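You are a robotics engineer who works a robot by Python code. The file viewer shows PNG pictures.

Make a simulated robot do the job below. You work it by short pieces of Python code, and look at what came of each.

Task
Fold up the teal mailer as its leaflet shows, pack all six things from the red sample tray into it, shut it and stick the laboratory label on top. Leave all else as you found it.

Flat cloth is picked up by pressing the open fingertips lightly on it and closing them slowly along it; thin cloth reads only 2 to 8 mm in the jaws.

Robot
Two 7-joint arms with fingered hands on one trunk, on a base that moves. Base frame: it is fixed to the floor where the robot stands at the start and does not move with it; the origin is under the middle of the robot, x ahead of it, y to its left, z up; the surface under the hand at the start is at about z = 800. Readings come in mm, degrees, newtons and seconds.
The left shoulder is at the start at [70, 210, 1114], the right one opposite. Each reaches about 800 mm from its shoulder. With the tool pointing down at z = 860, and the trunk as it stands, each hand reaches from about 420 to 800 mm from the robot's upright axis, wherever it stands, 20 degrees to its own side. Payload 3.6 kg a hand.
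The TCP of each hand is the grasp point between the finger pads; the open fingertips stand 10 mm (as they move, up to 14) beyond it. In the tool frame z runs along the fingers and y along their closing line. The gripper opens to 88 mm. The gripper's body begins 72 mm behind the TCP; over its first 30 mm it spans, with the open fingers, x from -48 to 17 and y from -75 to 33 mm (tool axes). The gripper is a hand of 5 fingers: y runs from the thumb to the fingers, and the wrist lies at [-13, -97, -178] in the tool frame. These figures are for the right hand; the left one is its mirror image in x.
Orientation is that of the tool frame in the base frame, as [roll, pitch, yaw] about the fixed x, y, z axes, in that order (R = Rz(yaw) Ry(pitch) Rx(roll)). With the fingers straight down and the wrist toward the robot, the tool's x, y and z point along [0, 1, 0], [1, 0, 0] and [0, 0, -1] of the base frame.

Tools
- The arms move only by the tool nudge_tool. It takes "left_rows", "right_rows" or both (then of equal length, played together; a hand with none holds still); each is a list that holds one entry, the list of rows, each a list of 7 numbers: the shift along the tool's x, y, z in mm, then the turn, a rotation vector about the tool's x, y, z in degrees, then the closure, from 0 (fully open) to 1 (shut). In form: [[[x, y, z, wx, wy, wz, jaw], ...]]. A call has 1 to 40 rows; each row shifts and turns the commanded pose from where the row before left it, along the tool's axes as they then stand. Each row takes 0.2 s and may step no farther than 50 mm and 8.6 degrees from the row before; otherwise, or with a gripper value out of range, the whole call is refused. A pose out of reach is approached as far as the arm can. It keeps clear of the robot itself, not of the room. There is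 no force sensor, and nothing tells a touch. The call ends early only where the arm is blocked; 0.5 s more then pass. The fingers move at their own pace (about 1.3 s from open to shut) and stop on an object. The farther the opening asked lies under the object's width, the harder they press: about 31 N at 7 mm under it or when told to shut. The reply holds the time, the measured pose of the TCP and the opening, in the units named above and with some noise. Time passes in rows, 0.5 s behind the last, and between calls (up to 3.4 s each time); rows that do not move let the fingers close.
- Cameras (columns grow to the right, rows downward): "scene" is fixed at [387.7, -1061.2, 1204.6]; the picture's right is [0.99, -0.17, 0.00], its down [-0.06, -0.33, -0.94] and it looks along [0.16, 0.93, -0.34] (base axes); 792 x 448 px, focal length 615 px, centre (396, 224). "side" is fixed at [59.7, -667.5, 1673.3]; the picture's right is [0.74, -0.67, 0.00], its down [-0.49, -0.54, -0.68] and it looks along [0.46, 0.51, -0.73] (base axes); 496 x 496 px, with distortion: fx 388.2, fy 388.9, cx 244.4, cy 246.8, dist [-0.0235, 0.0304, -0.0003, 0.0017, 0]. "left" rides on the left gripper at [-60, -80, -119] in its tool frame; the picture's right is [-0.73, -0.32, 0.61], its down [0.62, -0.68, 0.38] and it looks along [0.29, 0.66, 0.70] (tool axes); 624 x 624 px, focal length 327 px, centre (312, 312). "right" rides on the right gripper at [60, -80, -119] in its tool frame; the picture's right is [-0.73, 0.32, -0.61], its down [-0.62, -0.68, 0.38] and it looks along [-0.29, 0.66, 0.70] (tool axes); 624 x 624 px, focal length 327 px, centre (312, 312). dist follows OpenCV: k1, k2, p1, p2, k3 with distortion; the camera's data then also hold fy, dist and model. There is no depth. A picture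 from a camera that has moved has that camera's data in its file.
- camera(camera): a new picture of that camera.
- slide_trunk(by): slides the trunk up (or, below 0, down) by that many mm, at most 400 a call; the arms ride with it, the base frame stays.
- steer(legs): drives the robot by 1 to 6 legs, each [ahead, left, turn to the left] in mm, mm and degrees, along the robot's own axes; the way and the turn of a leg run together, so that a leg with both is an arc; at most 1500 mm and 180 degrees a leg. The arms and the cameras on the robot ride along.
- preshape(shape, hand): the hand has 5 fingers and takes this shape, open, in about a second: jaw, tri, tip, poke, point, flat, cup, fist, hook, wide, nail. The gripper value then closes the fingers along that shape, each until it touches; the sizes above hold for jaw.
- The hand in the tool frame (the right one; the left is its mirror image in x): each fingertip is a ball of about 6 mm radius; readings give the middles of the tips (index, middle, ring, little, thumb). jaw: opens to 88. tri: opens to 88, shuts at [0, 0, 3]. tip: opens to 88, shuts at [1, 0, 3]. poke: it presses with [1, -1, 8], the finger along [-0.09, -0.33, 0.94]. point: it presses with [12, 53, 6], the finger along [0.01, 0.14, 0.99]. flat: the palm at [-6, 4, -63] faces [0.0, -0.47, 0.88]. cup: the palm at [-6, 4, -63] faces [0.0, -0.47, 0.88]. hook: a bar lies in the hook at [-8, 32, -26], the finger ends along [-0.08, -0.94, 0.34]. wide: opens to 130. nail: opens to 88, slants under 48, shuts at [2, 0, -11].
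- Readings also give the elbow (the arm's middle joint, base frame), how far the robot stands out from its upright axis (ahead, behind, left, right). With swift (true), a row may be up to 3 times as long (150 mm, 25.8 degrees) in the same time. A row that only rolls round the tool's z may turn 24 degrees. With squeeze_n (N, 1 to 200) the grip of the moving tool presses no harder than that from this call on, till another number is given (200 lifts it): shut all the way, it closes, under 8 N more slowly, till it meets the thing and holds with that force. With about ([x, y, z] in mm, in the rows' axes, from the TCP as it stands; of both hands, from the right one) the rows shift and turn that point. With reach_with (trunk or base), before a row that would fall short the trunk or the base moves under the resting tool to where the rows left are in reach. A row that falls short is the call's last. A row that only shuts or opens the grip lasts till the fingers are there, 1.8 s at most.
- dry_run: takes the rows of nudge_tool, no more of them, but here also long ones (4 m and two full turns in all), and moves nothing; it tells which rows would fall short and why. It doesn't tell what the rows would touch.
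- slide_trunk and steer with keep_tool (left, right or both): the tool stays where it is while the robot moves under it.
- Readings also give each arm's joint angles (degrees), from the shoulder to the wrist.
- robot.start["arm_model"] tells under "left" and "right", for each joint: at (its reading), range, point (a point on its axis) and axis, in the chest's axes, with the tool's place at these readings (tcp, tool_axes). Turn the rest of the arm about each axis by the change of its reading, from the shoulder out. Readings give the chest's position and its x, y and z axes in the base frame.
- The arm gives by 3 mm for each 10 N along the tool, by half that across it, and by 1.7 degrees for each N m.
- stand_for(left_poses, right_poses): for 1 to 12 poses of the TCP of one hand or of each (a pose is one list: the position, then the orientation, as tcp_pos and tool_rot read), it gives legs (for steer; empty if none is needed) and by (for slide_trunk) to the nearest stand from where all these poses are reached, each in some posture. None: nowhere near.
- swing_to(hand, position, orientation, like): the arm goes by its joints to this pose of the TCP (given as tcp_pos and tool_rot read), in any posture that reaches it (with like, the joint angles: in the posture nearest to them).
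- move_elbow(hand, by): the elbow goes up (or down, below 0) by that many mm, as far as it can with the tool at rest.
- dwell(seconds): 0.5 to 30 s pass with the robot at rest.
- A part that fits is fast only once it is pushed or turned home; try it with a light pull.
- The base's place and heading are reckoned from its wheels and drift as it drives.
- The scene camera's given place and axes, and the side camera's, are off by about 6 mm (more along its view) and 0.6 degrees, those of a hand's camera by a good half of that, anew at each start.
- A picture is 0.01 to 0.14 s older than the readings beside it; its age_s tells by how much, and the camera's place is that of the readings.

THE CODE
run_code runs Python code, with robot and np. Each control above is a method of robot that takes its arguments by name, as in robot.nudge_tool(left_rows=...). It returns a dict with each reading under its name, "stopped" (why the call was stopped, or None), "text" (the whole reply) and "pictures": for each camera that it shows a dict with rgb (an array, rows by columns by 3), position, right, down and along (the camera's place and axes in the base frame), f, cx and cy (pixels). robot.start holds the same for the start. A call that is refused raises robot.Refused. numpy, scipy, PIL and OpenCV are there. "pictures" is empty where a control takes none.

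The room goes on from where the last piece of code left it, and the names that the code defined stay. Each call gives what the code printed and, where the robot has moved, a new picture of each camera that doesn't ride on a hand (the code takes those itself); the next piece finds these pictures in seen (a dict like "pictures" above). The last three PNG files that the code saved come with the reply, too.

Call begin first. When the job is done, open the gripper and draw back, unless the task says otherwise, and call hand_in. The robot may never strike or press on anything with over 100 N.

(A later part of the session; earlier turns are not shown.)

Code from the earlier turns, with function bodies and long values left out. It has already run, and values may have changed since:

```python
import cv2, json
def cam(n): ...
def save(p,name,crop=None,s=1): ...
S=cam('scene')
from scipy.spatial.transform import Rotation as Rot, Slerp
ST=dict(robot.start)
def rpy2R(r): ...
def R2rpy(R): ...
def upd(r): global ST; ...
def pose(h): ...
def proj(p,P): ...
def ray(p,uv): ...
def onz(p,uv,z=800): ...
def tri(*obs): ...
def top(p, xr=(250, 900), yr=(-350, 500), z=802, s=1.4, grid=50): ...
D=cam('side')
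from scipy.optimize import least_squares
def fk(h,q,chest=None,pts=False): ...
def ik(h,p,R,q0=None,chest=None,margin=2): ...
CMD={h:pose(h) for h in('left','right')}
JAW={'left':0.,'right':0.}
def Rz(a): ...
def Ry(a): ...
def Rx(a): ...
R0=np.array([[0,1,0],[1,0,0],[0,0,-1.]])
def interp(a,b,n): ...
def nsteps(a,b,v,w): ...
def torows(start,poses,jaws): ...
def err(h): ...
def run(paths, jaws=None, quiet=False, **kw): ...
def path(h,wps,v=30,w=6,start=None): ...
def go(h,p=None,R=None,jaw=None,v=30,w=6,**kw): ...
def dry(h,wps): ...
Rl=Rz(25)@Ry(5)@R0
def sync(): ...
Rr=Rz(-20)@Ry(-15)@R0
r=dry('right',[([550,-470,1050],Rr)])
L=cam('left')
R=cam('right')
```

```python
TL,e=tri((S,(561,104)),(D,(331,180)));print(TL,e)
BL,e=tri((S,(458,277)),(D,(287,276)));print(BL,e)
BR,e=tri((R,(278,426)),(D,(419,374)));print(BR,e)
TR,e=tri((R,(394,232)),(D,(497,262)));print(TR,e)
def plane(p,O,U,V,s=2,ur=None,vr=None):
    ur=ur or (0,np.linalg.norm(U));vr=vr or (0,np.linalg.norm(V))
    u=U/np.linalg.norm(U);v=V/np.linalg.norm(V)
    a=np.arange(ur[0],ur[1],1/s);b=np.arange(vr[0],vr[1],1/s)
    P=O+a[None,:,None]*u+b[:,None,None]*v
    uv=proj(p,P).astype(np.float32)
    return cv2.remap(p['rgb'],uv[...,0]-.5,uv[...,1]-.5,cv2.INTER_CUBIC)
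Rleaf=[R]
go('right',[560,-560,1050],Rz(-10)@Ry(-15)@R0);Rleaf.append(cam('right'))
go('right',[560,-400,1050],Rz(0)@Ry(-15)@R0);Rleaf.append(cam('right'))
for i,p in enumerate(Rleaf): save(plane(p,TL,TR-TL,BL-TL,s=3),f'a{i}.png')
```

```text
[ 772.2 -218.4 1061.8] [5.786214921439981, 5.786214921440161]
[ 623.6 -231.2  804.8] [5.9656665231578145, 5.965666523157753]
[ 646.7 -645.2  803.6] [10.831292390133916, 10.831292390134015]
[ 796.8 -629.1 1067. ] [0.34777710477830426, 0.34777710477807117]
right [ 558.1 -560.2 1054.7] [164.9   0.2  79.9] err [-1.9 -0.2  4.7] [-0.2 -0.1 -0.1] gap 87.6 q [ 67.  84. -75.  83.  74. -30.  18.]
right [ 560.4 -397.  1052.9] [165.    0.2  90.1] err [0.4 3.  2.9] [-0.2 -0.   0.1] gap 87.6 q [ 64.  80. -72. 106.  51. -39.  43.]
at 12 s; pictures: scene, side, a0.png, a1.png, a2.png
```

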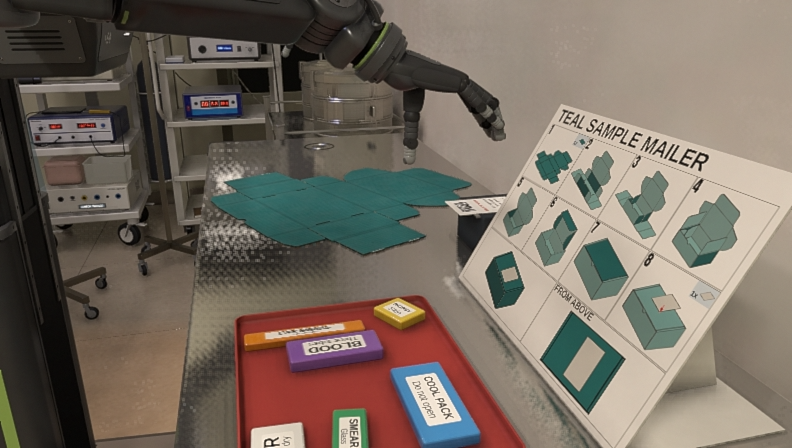

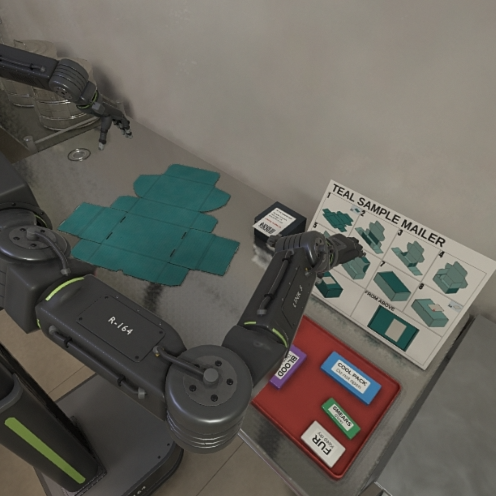

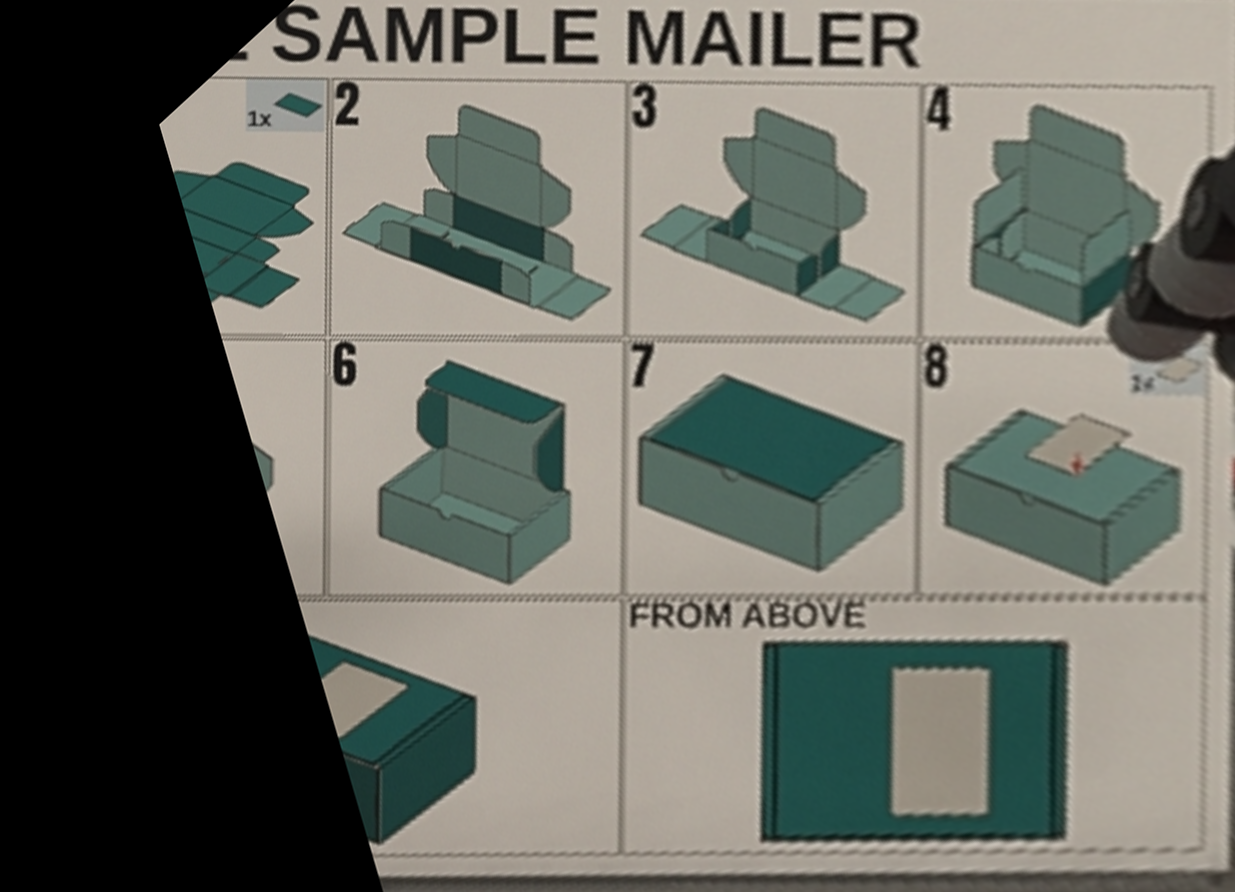

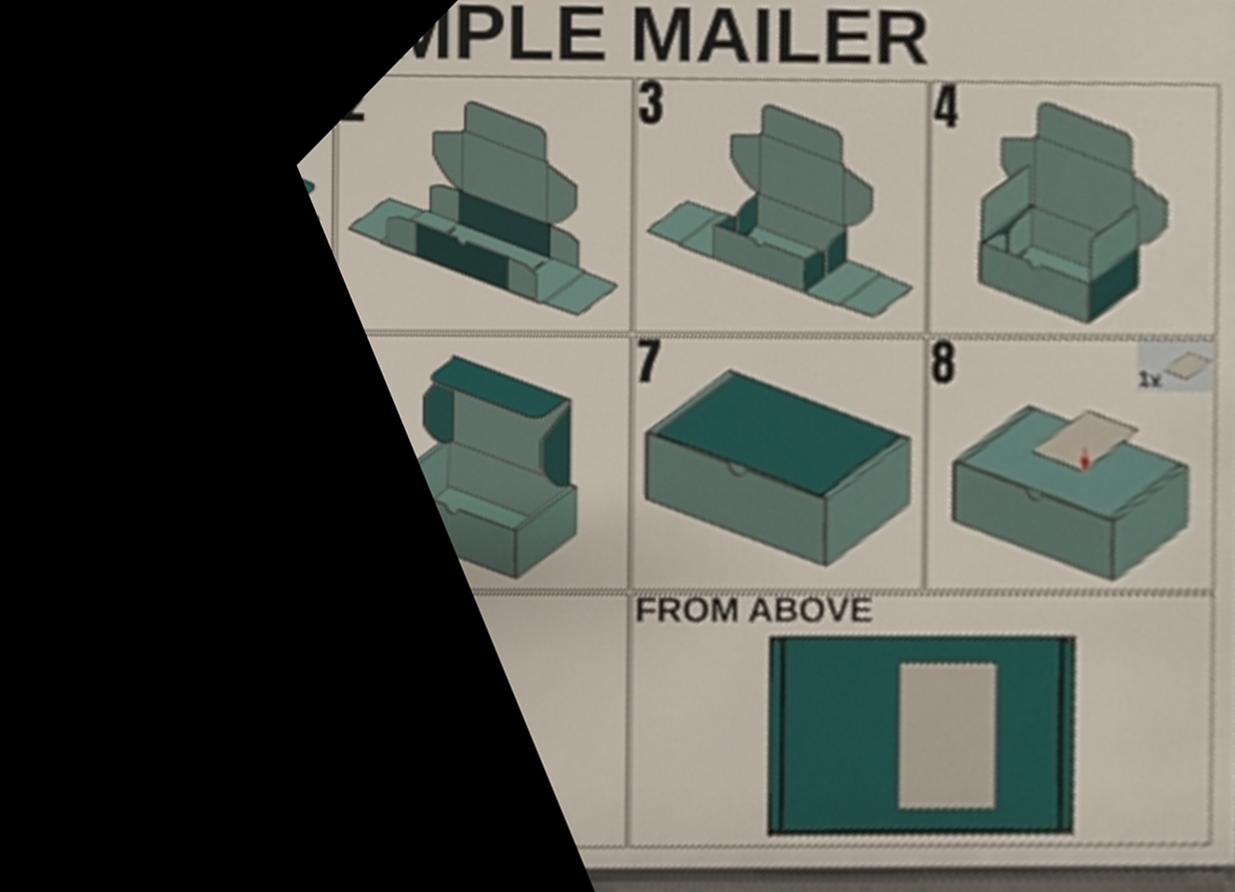

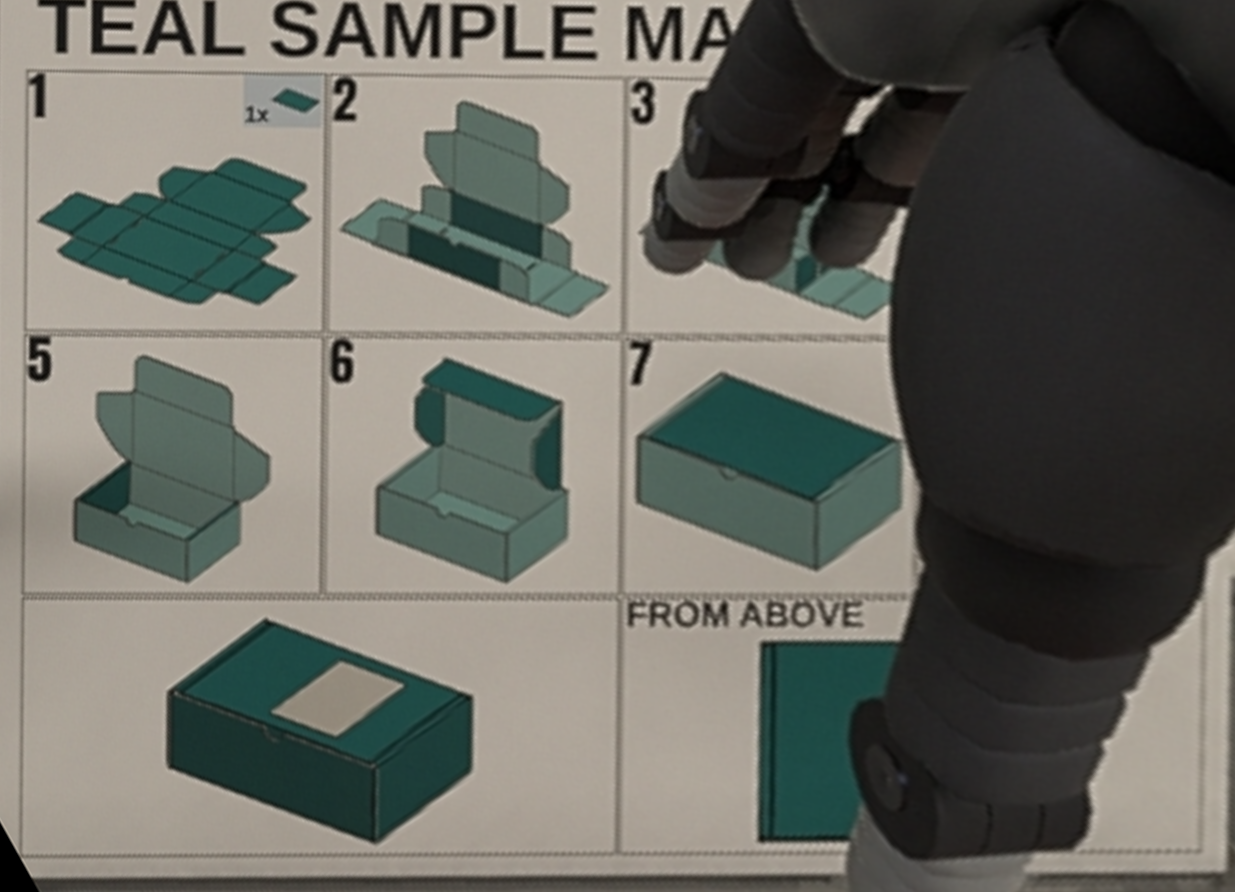

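```python
go('right',[420,-500,1050],Rz(-20)@Ry(15)@R0);Rt1=cam('right')
go('right',[420,-200,1080],Rz(20)@Ry(15)@R0);Rm1=cam('right')
go('right',[420,0,1080],Rz(35)@Ry(15)@R0);Rm2=cam('right')
save(Rt1,'a.png',s=1.5);save(Rm1,'b.png',s=1.5);save(Rm2,'c.png',s=1.5)
```

```text
right [ 421.  -499.2 1053.7] [-165.    -0.2   70.2] err [1.  0.8 3.7] [ 0.2 -0.1  0.2] gap 87.6 q [ 65.  94. -69. 104.  79. -67.  33.]
right [ 420.  -197.3 1082.3] [-165.     0.3  109.9] err [0.  2.7 2.3] [-0.3 -0.1 -0.1] gap 87.6 q [ 88.  65. -85. 130.  75. -77.  46.]
right [ 418.9    3.2 1083.7] [-164.8   -0.1  124.8] err [-1.1  3.2  3.7] [-0.   0.2 -0.2] gap 87.6 q [ 102.   27. -101.  118.   78.  -68.   60.]
at 19 s; pictures: scene, side, a.png, b.png, c.png
```

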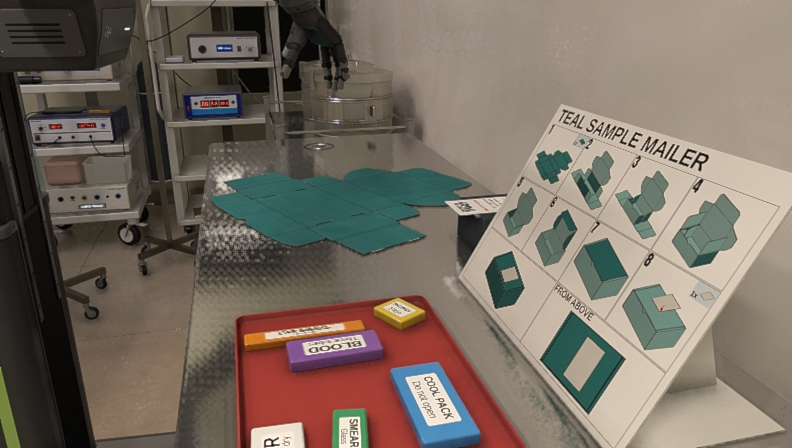

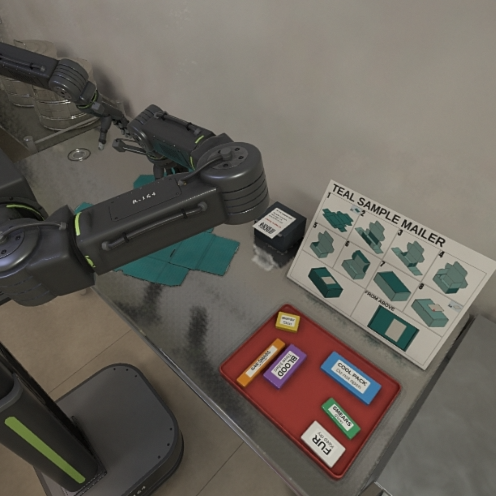

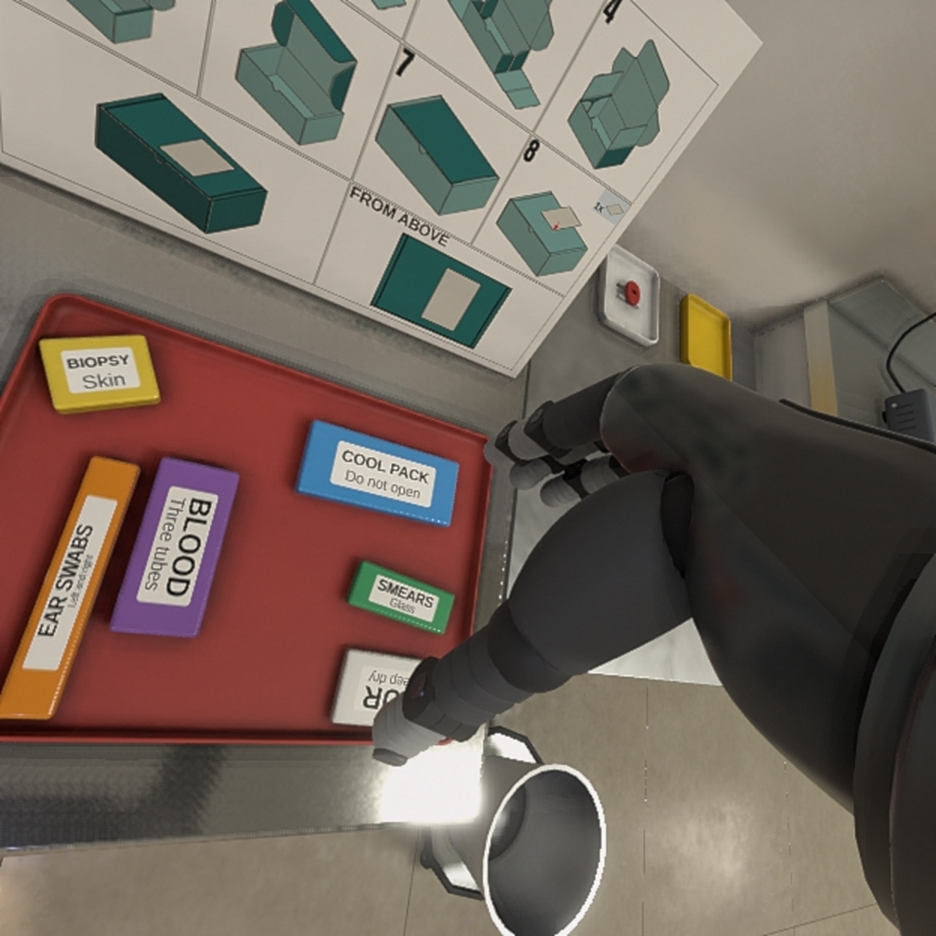

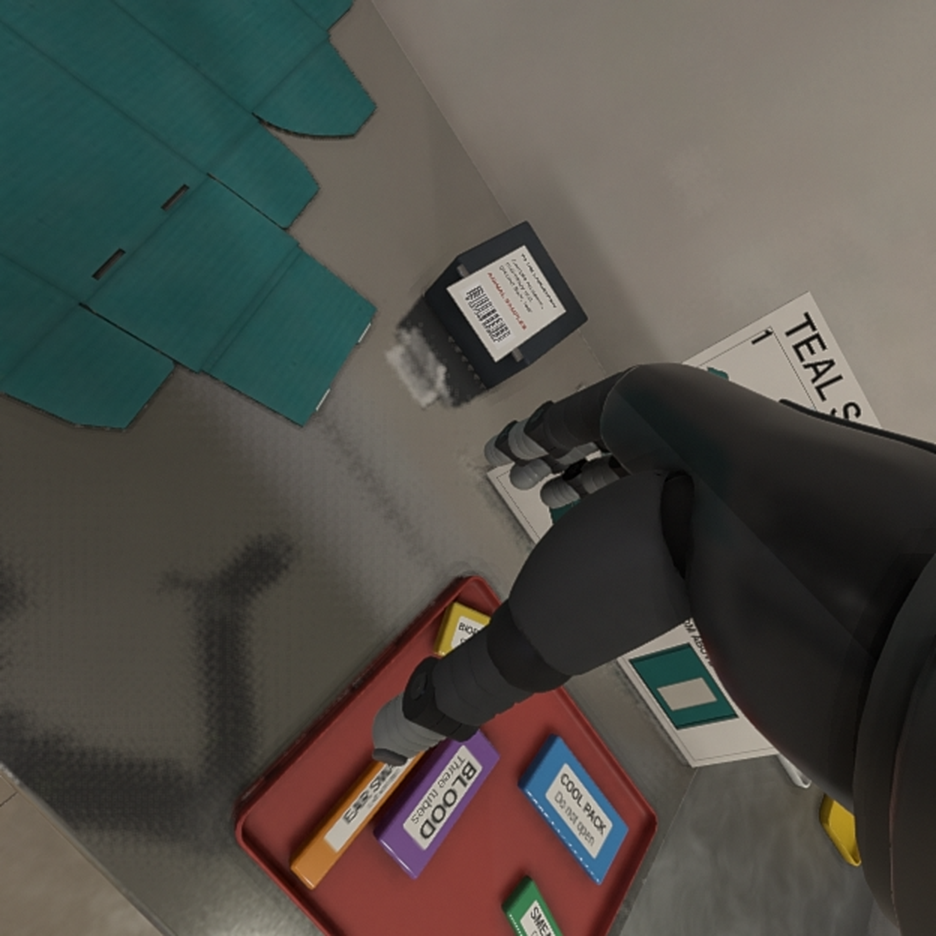

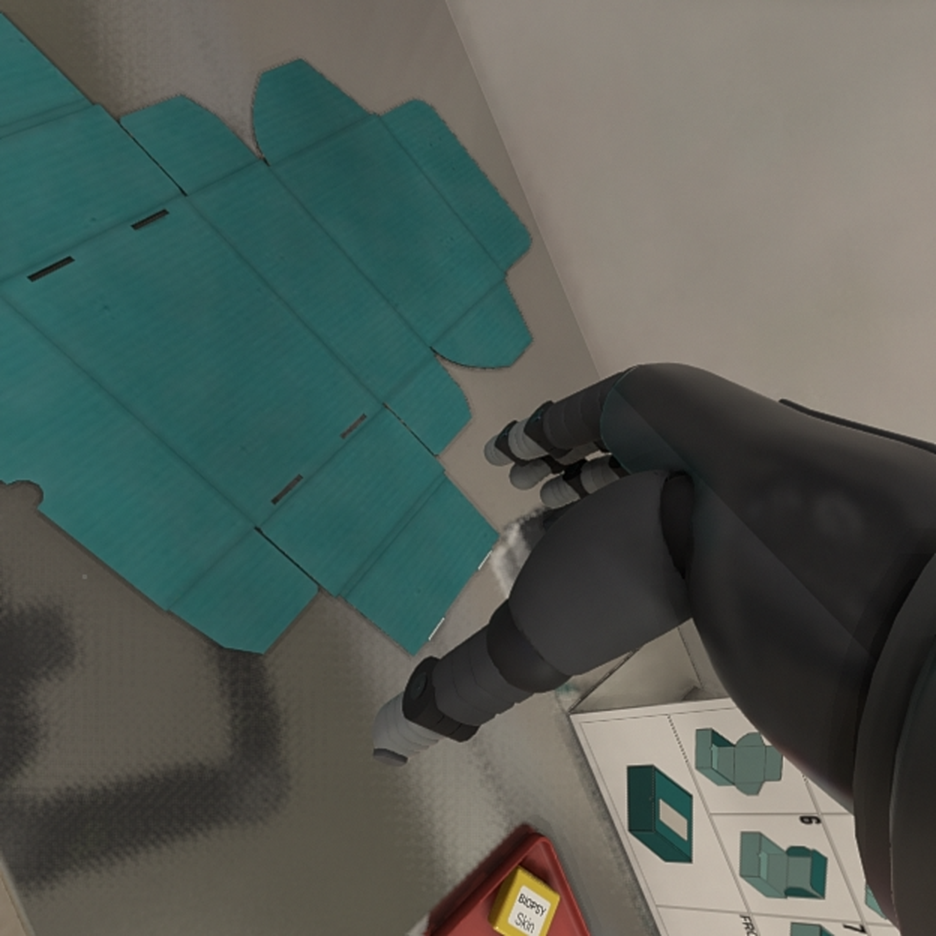

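```python
Lm1=L
# triangulate slot centres
for n,a,b in [('slot RB',(848,446),(354,426)),('slot LB',(642,666),(150,219)),('slot LF',(733,761),(51,269)),('cornerRB',(803,415),(385,404))]:
    print(n,*tri((Lm1,np.array(a)/1.5),(Rm2,np.array(b)/1.5)))
print(*tri((Rm1,np.array((175,197))/1.5),(Rm2,np.array((354,426))/1.5)))
print(*tri((Rm1,np.array((108,264))/1.5),(Rm2,np.array((287,490))/1.5)))
save(top(Rm2,xr=(100,880),yr=(-200,600),z=803,s=1.5),'a.png');save(top(Lm1,xr=(100,880),yr=(-200,600),z=803,s=1.5),'b.png');save(top(cam('side'),xr=(100,880),yr=(-200,600),z=803,s=1.5),'c.png')
```

```text
slot RB [512.7 107.8 790.6] [1.9549592151435418, 1.9549592151436257]
slot LB [403.  310.3 793.7] [2.876782439315738, 2.876782439315788]
slot LF [329.6 270.2 795. ] [2.9138904300885, 2.9138904300885207]
cornerRB [549.1 121.5 791.3] [2.2475496244333986, 2.247549624433524]
[511.1 105.4 801.1] [0.42401196841847993, 0.4240119684181585]
[438.3  66.5 802.3] [0.6236287866052006, 0.6236287866052959]
at 19 s; pictures: a.png, b.png, c.png
```

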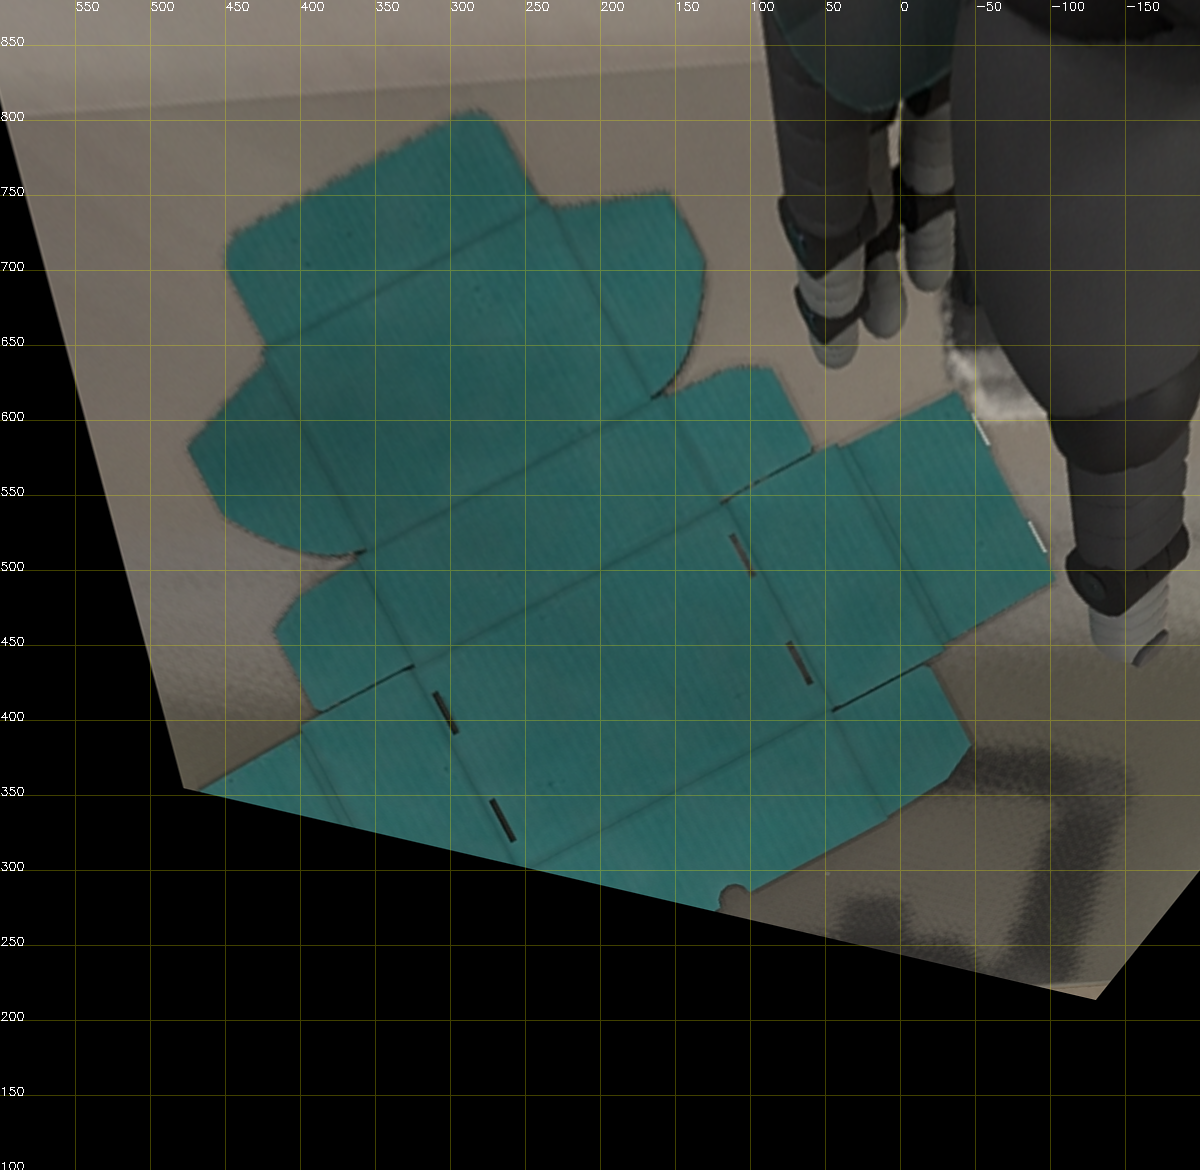

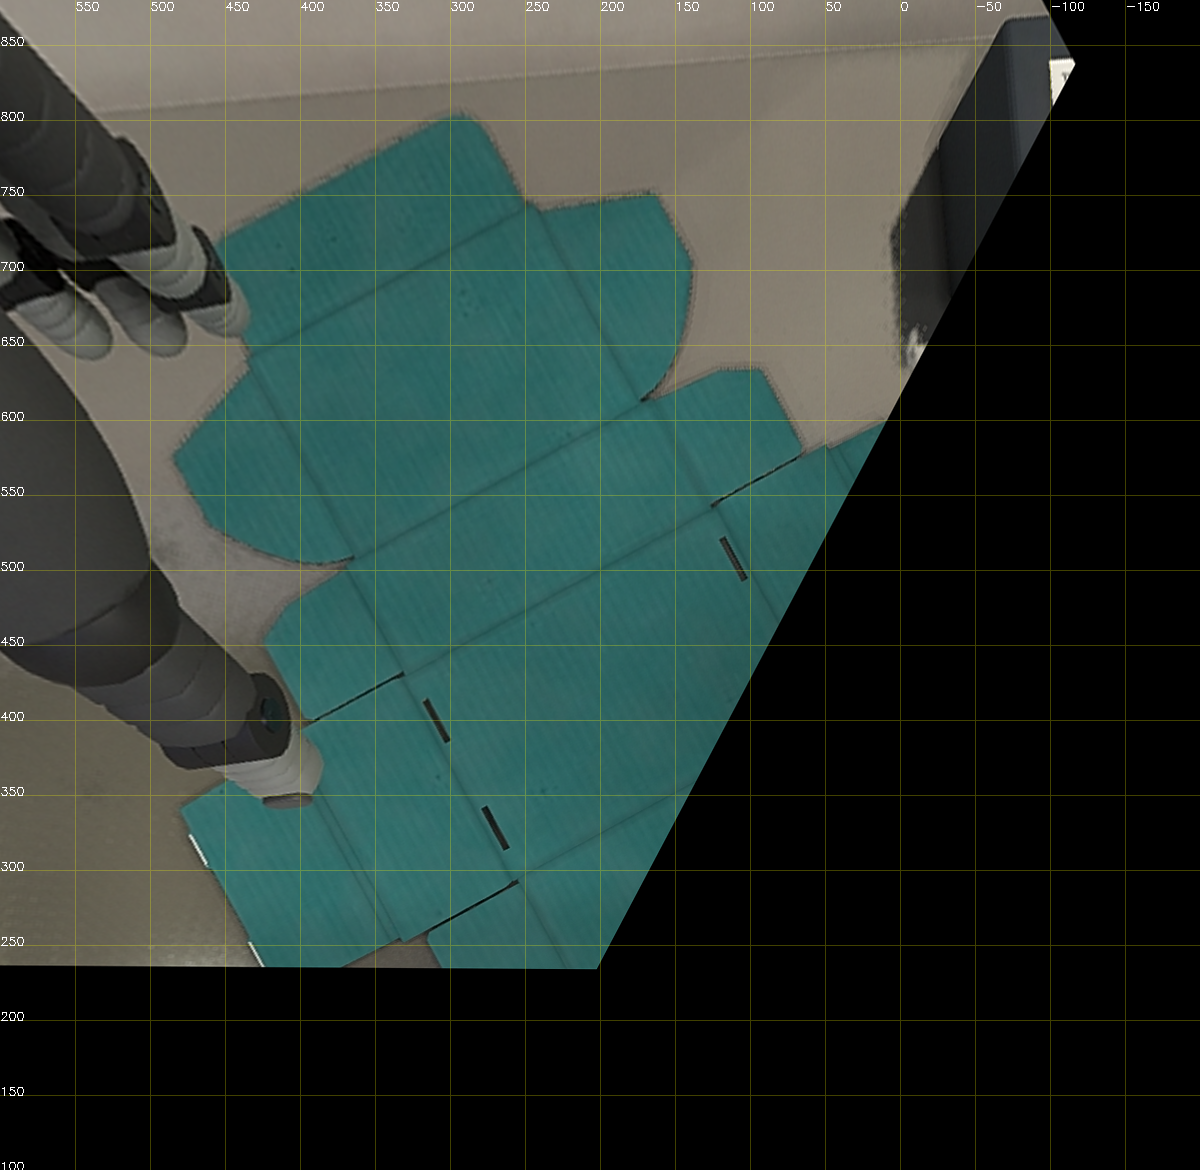

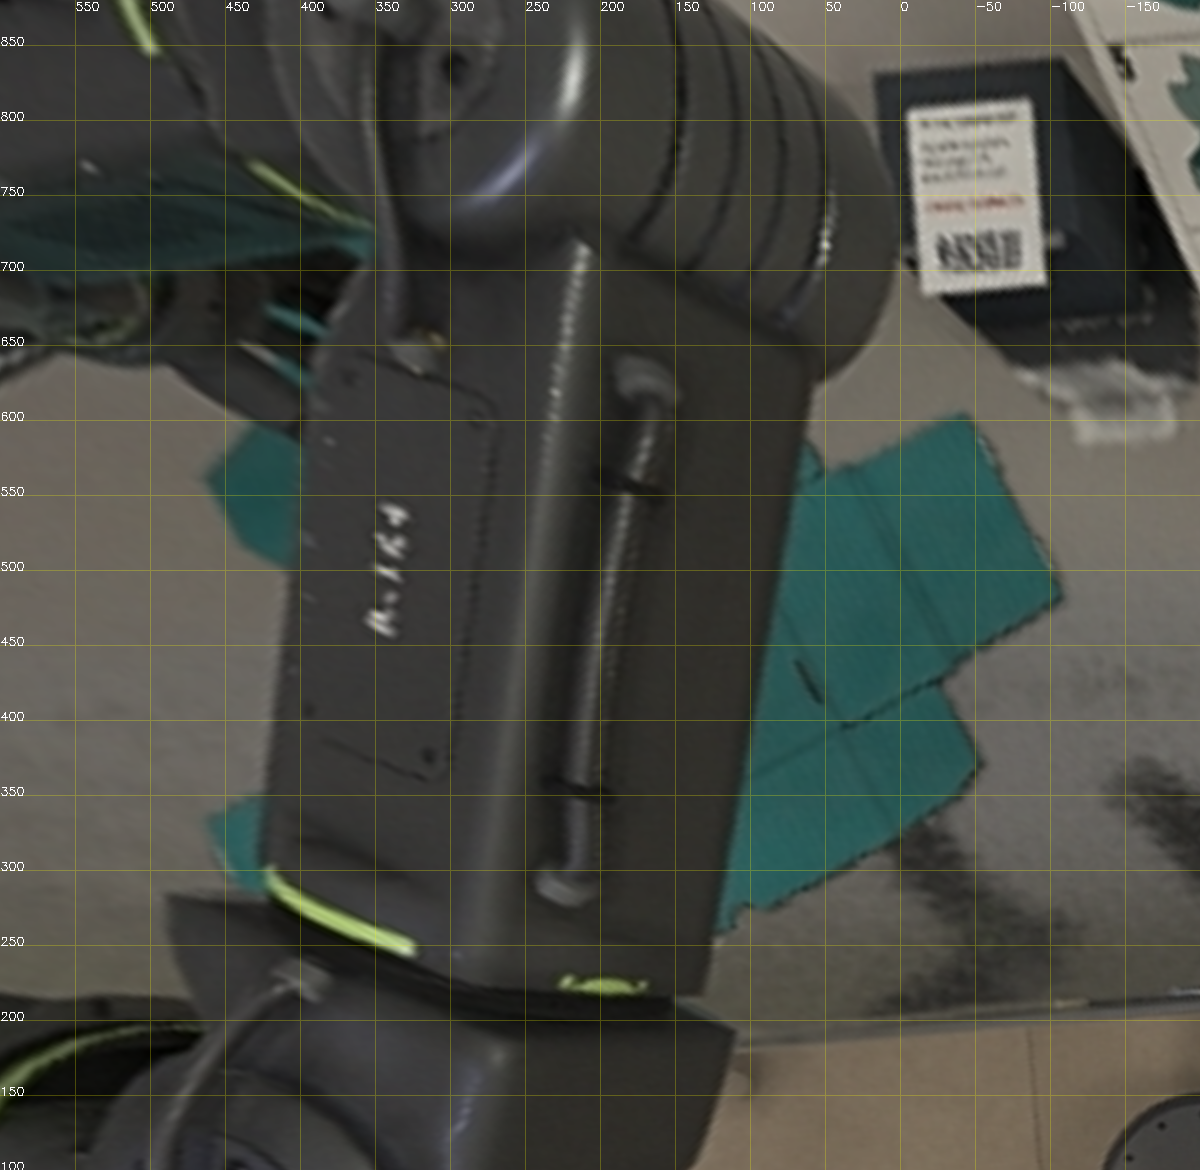

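```python
def shot(h):
    r=upd(robot.camera(camera=h));p=dict(r['pictures'][h]);p['name']=h
    if h in CMD: p['tool']=pose(h)
    return p
V=[]
go('left',[470,420,1120],Rz(20)@Ry(8)@R0,quiet=True)
for p,Rm in [([420,0,1080],Rz(35)@Ry(15)@R0),([400,30,980],Rz(50)@Ry(25)@R0),([470,-60,950],Rz(70)@Ry(5)@R0),([480,50,960],Rz(20)@Ry(20)@R0),([380,-30,1000],Rz(5)@Ry(10)@R0),([540,20,1000],Rz(75)@Ry(20)@R0)]:
    q,e=ik('right',np.array(p,float),Rm);print(q,e)
    if e<1: go('right',p,Rm);robot.dwell(seconds=.5);V.append(shot('right'))
go('right',[470,-250,1080],Rz(0)@Ry(5)@R0,quiet=True)
for p,Rm in [([430,300,1080],Rz(-10)@Ry(15)@R0),([400,330,980],Rz(-35)@Ry(25)@R0),([470,400,950],Rz(-60)@Ry(5)@R0),([480,280,960],Rz(-10)@Ry(20)@R0),([380,330,1000],Rz(10)@Ry(10)@R0),([540,300,1000],Rz(-65)@Ry(20)@R0)]:
    q,e=ik('left',np.array(p,float),Rm);print(q,e)
    if e<1: go('left',p,Rm);robot.dwell(seconds=.5);V.append(shot('left'))
ims=[top(p,xr=(150,850),yr=(-150,550),z=803,s=.5,grid=0) for p in V]
while len(ims)%4: ims.append(ims[0]*0)
save(np.vstack([np.hstack(ims[i:i+4]) for i in range(0,len(ims),4)]),'a.png')
```

```text
[ 102.4   27.7 -100.4  117.3   79.   -68.3   58. ] 6.763368247467539e-05
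right [ 419.1    3.1 1083.4] [-164.9   -0.2  124.8] err [-0.9  3.1  3.4] [ 0.1  0.2 -0.2] gap 87.6 q [ 103.   27. -100.  118.   79.  -69.   59.]
[  92.    16.4 -106.9  106.2   78.8  -64.7   42.9] 0.0012008021808189485
right [399.4  32.2 982.4] [-154.9   -0.2  140.1] err [-0.6  2.2  2.4] [0.1 0.2 0.1] gap 87.6 q [  92.   16. -107.  107.   79.  -65.   44.]
[  84.2   40.2 -105.9  105.1   82.7  -40.3   -4.3] 0.004151107284807453
right [469.  -58.8 953.3] [-174.9    0.1  160. ] err [-1.   1.2  3.3] [-0.1 -0.1 -0. ] gap 87.6 q [  85.   40. -107.  106.   81.  -39.   -3.]
[  87.2   11.  -106.3   89.3   71.3  -65.    64.9] 0.003663878400761801
right [478.6  51.7 961.9] [-159.6    0.2  109.9] err [-1.4  1.7  1.9] [-0.3  0.3 -0.1] gap 87.6 q [  86.   11. -104.   90.   70.  -68.   65.]
[  94.6   27.6 -110.5  130.6   53.6  -79.   105.3] 0.003684024720352258
right [ 379.3  -30.6 1003.1] [-170.     0.    94.9] err [-0.7 -0.6  3.1] [-0.   0.  -0.1] gap 87.6 q [ 105.   23. -120.  131.   57.  -71.  112.]
[ 87.8  12.4 -98.7  72.1  95.8 -64.2 -16.7] 0.031213808733781018
right [ 539.3   22.8 1003.3] [-159.8   -0.4  165. ] err [-0.7  2.8  3.3] [-0.1  0.4  0. ] gap 87.6 q [  95.   11. -109.   73.  106.  -58.  -17.]
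[ 121.2   76.6 -122.5  123.5   81.3  -66.8   38. ] 0.0005975030016087783
left [ 430.6  304.  1081.6] [-165.3    0.1   79.9] err [0.6 4.  1.6] [-0.2 -0.3 -0.1] gap 87.6 q [ 121.   78. -122.  124.   81.  -67.   37.]
[ 109.5   75.2 -129.2  116.5   83.9  -57.8    6.1] 0.0020194798009414996
left [399.4 331.8 978.8] [-155.1    0.1   55.2] err [-0.6  1.8 -1.2] [-0.1 -0.   0.2] gap 87.6 q [ 105.   77. -123.  117.   83.  -60.    6.]
[  86.7   75.3 -110.5   86.7  122.4  -48.6  -66.2] 0.007546842688951296
left [470.6 403.4 949.6] [-175.    -0.2   29.9] err [ 0.6  3.4 -0.4] [ 0.1 -0.2 -0.1] gap 87.6 q [  91.   76. -116.   87.  124.  -48.  -68.]
[  94.7   61.2 -116.   105.9   74.2  -54.9   40.6] 0.02165663933745686
left [479.9 282.  960.3] [-160.     0.    80.1] err [-0.1  2.   0.3] [-0.   0.   0.1] gap 87.6 q [  99.   61. -122.  107.   75.  -53.   41.]
[ 101.9   89.9 -119.3  134.9   52.7  -64.2   64.6] 0.002948576033254777
left [ 379.7  333.3 1000.1] [-170.4    0.3  100.2] err [-0.3  3.3  0.1] [-0.2 -0.4  0.2] gap 87.6 q [ 103.   91. -120.  135.   52.  -64.   64.]
[ 86.7  53.7 -97.6  81.8 100.5 -66.3 -40. ] 0.009096635277742387
left [ 540.3  303.  1002.1] [-160.4    0.2   25.1] err [0.3 3.  2.1] [-0.4  0.   0.1] gap 87.6 q [  98.   54. -114.   83.  109.  -60.  -42.]
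at 53 s; pictures: scene, side, a.png
```

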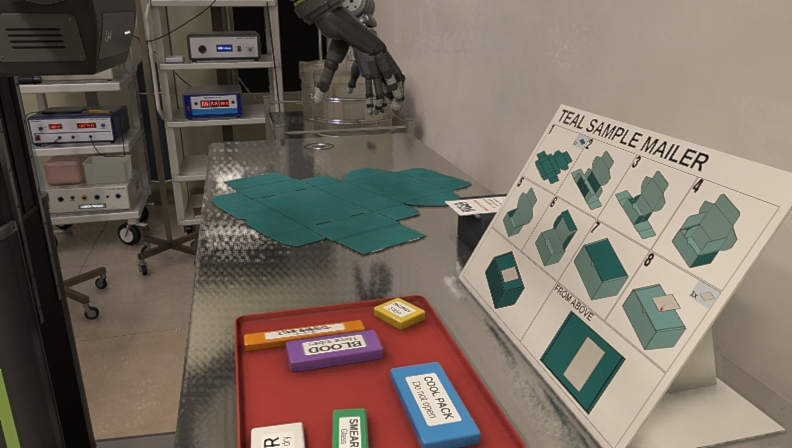

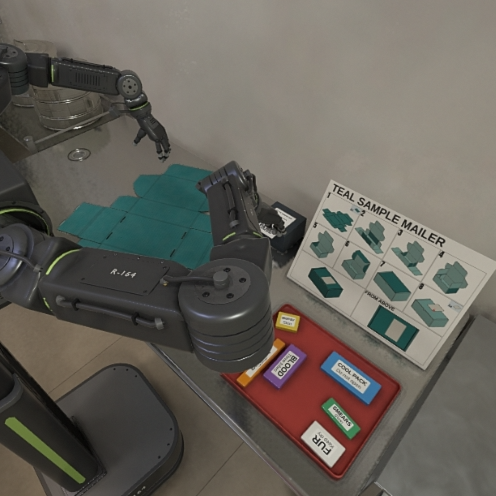

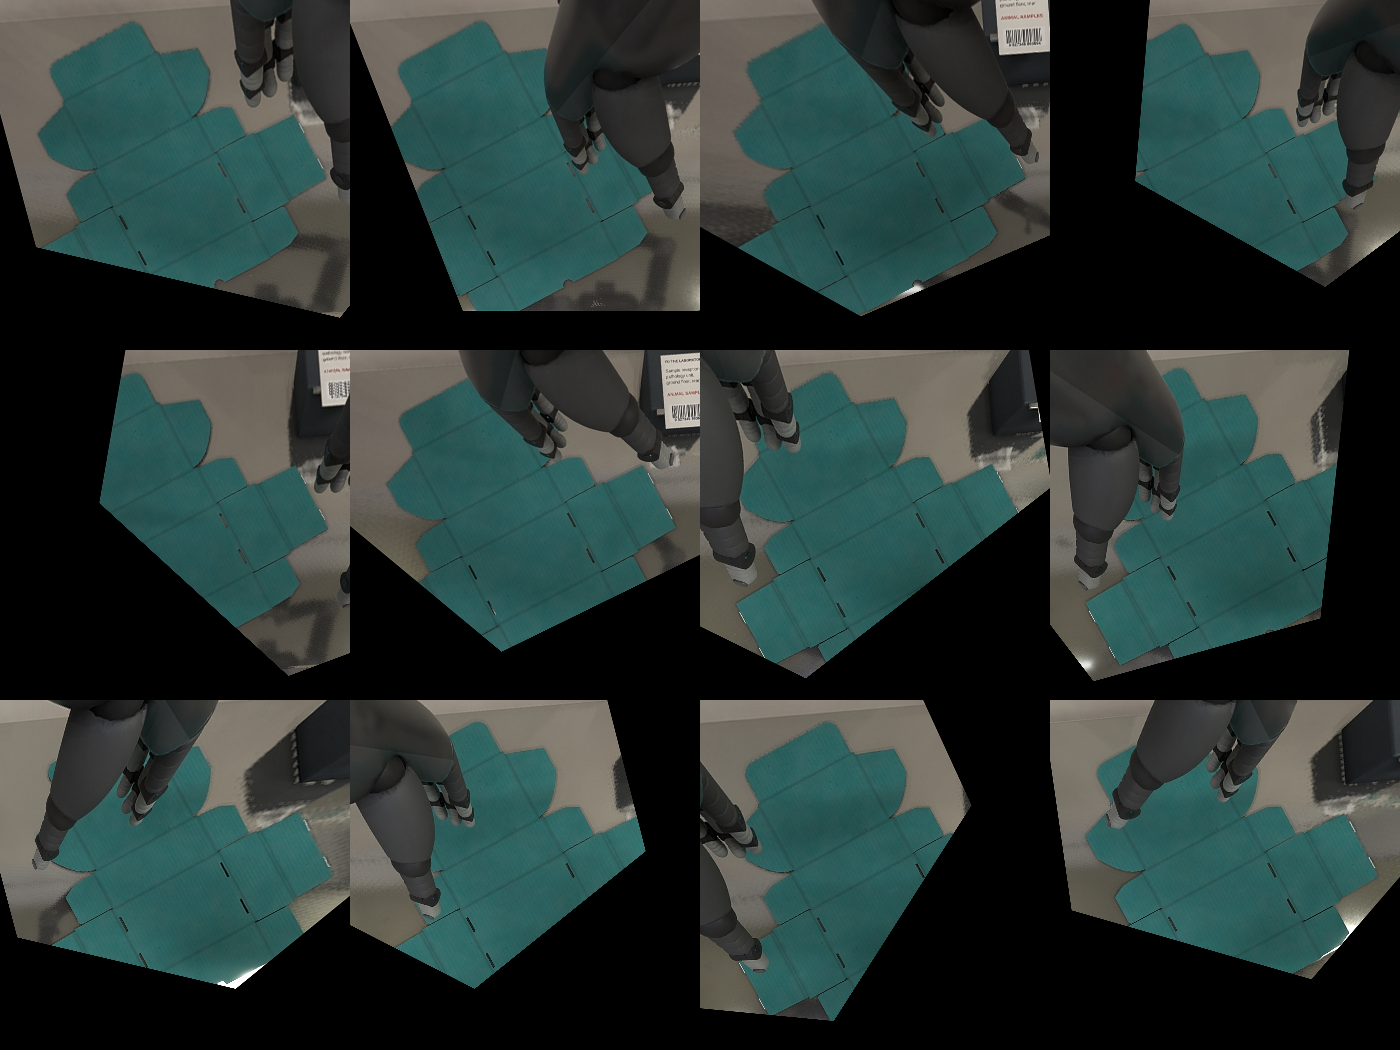

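```python
xr=(130,880);yr=(-180,570);sc=2
def teal(im): 
    f=im.astype(np.float32);return (f[...,1]-f[...,0])
S0=robot.start['pictures']['scene'];D0=dict(robot.start['pictures']['side']);S0=dict(S0);S0['name']='scene';D0['name']='side'
VV=V+[S0,D0]
T=[top(p,xr,yr,803,sc,0) for p in VV]
feats=[(510,105),(438,67),(404,303),(333,265),(615,160),(511,362),(743,236),(750,157),(580,474),(645,421),(460,417),(635,92),(616,-36),(492,-100),(384,-46),(582,52),(440,-25),(288,110),(402,390),(805,282),(718,447),(546,118),(407,44),(435,325)]
def px(x,y): return (yr[1]-y)*sc,(xr[1]-x)*sc
obs=[]
hw=36
for k,(x,y) in enumerate(feats):
    c,r_=map(int,px(x,y));tp=teal(T[0])[r_-hw:r_+hw,c-hw:c+hw]
    for i,t in enumerate(T):
        m=44;win=teal(t)[r_-hw-m:r_+hw+m,c-hw-m:c+hw+m]
        res=cv2.matchTemplate(cv2.GaussianBlur(win,(0,0),1.5),cv2.GaussianBlur(tp,(0,0),1.5),cv2.TM_CCOEFF_NORMED)
        _,mx,_,(a,b)=cv2.minMaxLoc(res)
        if mx>.9 and 0<a<2*m and 0<b<2*m:
            da=(res[b,a-1]-res[b,a+1])/(2*(res[b,a-1]-2*res[b,a]+res[b,a+1]));db=(res[b-1,a]-res[b+1,a])/(2*(res[b-1,a]-2*res[b,a]+res[b+1,a]))
            P=np.array([xr[1]-(r_+b+db-m)/sc,yr[1]-(c+a+da-m)/sc,803]);obs.append((i,k,proj(VV[i],P)))
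print(len(obs),np.bincount([o[0] for o in obs]))
names=['left','right','scene','side']
def corr(p,c):
    q=dict(p);M=np.array([p['right'],p['down'],p['along']]).T
    q['position']=np.array(p['position'])+M@c[:3];M=M@Rot.from_rotvec(np.radians(c[3:6])).as_matrix()
    q['right'],q['down'],q['along']=M.T;return q
def resid(z):
    C=z[:24].reshape(4,6);zt=z[24];X=z[25:].reshape(-1,2)
    cs=[corr(p,C[names.index(p['name'])]) for p in VV]
    r=np.concatenate([proj(cs[i],[*X[k],zt])-uv for i,k,uv in obs])
    return np.r_[r,(C/np.array([[4,4,4,.4,.4,.4]]*2+[[6,6,10,.6,.6,.6]]*2)).ravel()*.6]
z0=np.r_[np.zeros(24),803,np.array(feats,float).ravel()]
s=least_squares(resid,z0,loss='soft_l1',f_scale=.7)
np.set_printoptions(precision=2)
print(s.x[:24].reshape(4,6),s.x[24]);print(np.median(abs(resid(z0))),np.median(abs(s.fun)))
rr=s.fun[:2*len(obs)].reshape(-1,2)
for i in range(len(VV)): 
    m=[j for j,o in enumerate(obs) if o[0]==i]
    if m: print(i,rr[m].mean(0),rr[m].std(0))
np.set_printoptions(precision=1)
CAL={n:s.x[6*i:6*i+6] for i,n in enumerate(names)}
```

```text
250 [24 17 21 16 16 21 21 19 17 15 14 19 16 14]
[[ 3.38 -0.43  4.39  0.03  0.36  0.29]
 [-1.76 -0.84  0.05  0.14 -0.42 -0.34]
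 [-5.61  1.61 -1.16  0.1  -0.05  0.16]
 [-0.58 -1.33  2.17  0.37  0.15  0.09]] 802.0984422631046
1.6603141793931968 0.49220511142729606
0 [0.12 0.34] [0.28 0.32]
1 [0.56 2.32] [3.07 2.56]
2 [-0.11  1.26] [1.06 3.27]
3 [-0.03  0.63] [8.47 8.77]
4 [-0.83 -0.31] [1.65 4.49]
5 [ 0.21 -1.68] [4.42 1.51]
6 [-1.75 -0.31] [5.35 4.38]
7 [1.01 0.6 ] [0.96 2.06]
8 [-0.7   1.48] [0.49 0.59]
9 [-0.21  2.71] [5.74 7.98]
10 [-0.32 -0.19] [0.37 0.48]
11 [ 0.42 -1.92] [1.96 6.55]
12 [0.21 0.11] [1.22 0.68]
13 [ 0.01 -0.  ] [0.19 0.08]
at 53 s; pictures: none, as the robot has not moved
```

```python
for it in range(2):
    rr=s.fun[:2*len(obs)].reshape(-1,2)
    med={i:np.median(rr[[j for j,o in enumerate(obs) if o[0]==i]],0) for i in range(len(VV))}
    obs=[o for o,r_ in zip(obs,rr) if np.linalg.norm(r_-med[o[0]])<2.2]
    s=least_squares(resid,s.x)
np.set_printoptions(precision=2)
print(len(obs),s.x[:24].reshape(4,6),s.x[24]);print(np.median(abs(s.fun)))
rr=s.fun[:2*len(obs)].reshape(-1,2)
for i in range(len(VV)): 
    m=[j for j,o in enumerate(obs) if o[0]==i]
    if m: print(i,len(m),rr[m].mean(0),rr[m].std(0))
np.set_printoptions(precision=1)
CAL={n:s.x[6*i:6*i+6] for i,n in enumerate(names)}
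FX=s.x[25:].reshape(-1,2);print(FX[:4])
def shot(h):
    r=upd(robot.camera(camera=h));p=dict(r['pictures'][h]);p['name']=h
    if h in CMD: p['tool']=pose(h)
    return corr(p,CAL[h])
VC=[corr(p,CAL[p['name']]) for p in VV]
c0=FX[:4].mean(0);d=(FX[0]-FX[1]+FX[2]-FX[3]);d2=(FX[2]-FX[0]+FX[3]-FX[1])
print(c0,np.degrees(np.arctan2(d[1],d[0])),np.degrees(np.arctan2(d2[1],d2[0]))-90)
BOX=[c0[0],c0[1],np.degrees(np.arctan2(d2[1],d2[0]))-90]
ZT=800.
def B(u,v,z=0,box=None):
    b=box or BOX;return Rz(b[2])@np.array([u,v,z],float)+np.array([b[0],b[1],ZT])
def toB(P,box=None):
    b=box or BOX;return (np.array(P,float)-np.array([b[0],b[1],ZT]))@Rz(b[2])
def boxcam(p,box=None):
    b=box or BOX;q=dict(p);q['position']=toB(p['position'],b)
    for k in('right','down','along'): q[k]=np.array(p[k])@Rz(b[2])
    return q
ims=np.array([top(boxcam(p),(-190,410),(-310,310),2,2,0) for p in VC[:12]]).astype(float)
tl=(ims[...,1]-ims[...,0]);ims[(ims.sum(-1)<10)]=np.nan
import warnings;warnings.filterwarnings('ignore')
M=np.nan_to_num(np.nanmedian(ims,0)).astype(np.uint8)
save(np.clip(M*1.6,0,255).astype(np.uint8),'a.png')
```

```text
225 [[ 2.7  -0.79  3.67 -0.04  0.43  0.23]
 [-1.7  -0.95  0.02  0.18 -0.41 -0.34]
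 [-5.16  1.44  0.16  0.13 -0.08  0.13]
 [-0.53 -2.55  1.26  0.33  0.14  0.11]] 802.7051944688819
0.4251290968993402
0 24 [0.06 0.36] [0.23 0.35]
1 14 [-0.01  1.57] [0.22 0.49]
2 19 [-0.26  0.15] [0.4  0.45]
3 12 [0.31 0.13] [0.21 0.39]
4 14 [-0.96 -0.71] [0.27 0.24]
5 19 [ 0.61 -1.32] [0.29 0.26]
6 17 [-0.56 -0.05] [0.32 0.3 ]
7 16 [1.03 0.05] [0.33 0.25]
8 17 [-0.66  1.46] [0.47 0.41]
9 13 [ 0.84 -0.27] [0.42 0.62]
10 14 [-0.45 -0.15] [0.36 0.43]
11 17 [-0.19 -1.07] [0.27 0.43]
12 15 [-0. -0.] [0.39 0.26]
13 14 [-0.   -0.01] [0.17 0.09]
[[505.7 107.5]
 [433.9  68.8]
 [398.2 304.8]
 [327.8 266.4]]
[416.4 186.9] 28.46847621067522 28.403462677941306
at 53 s; pictures: a.png
```

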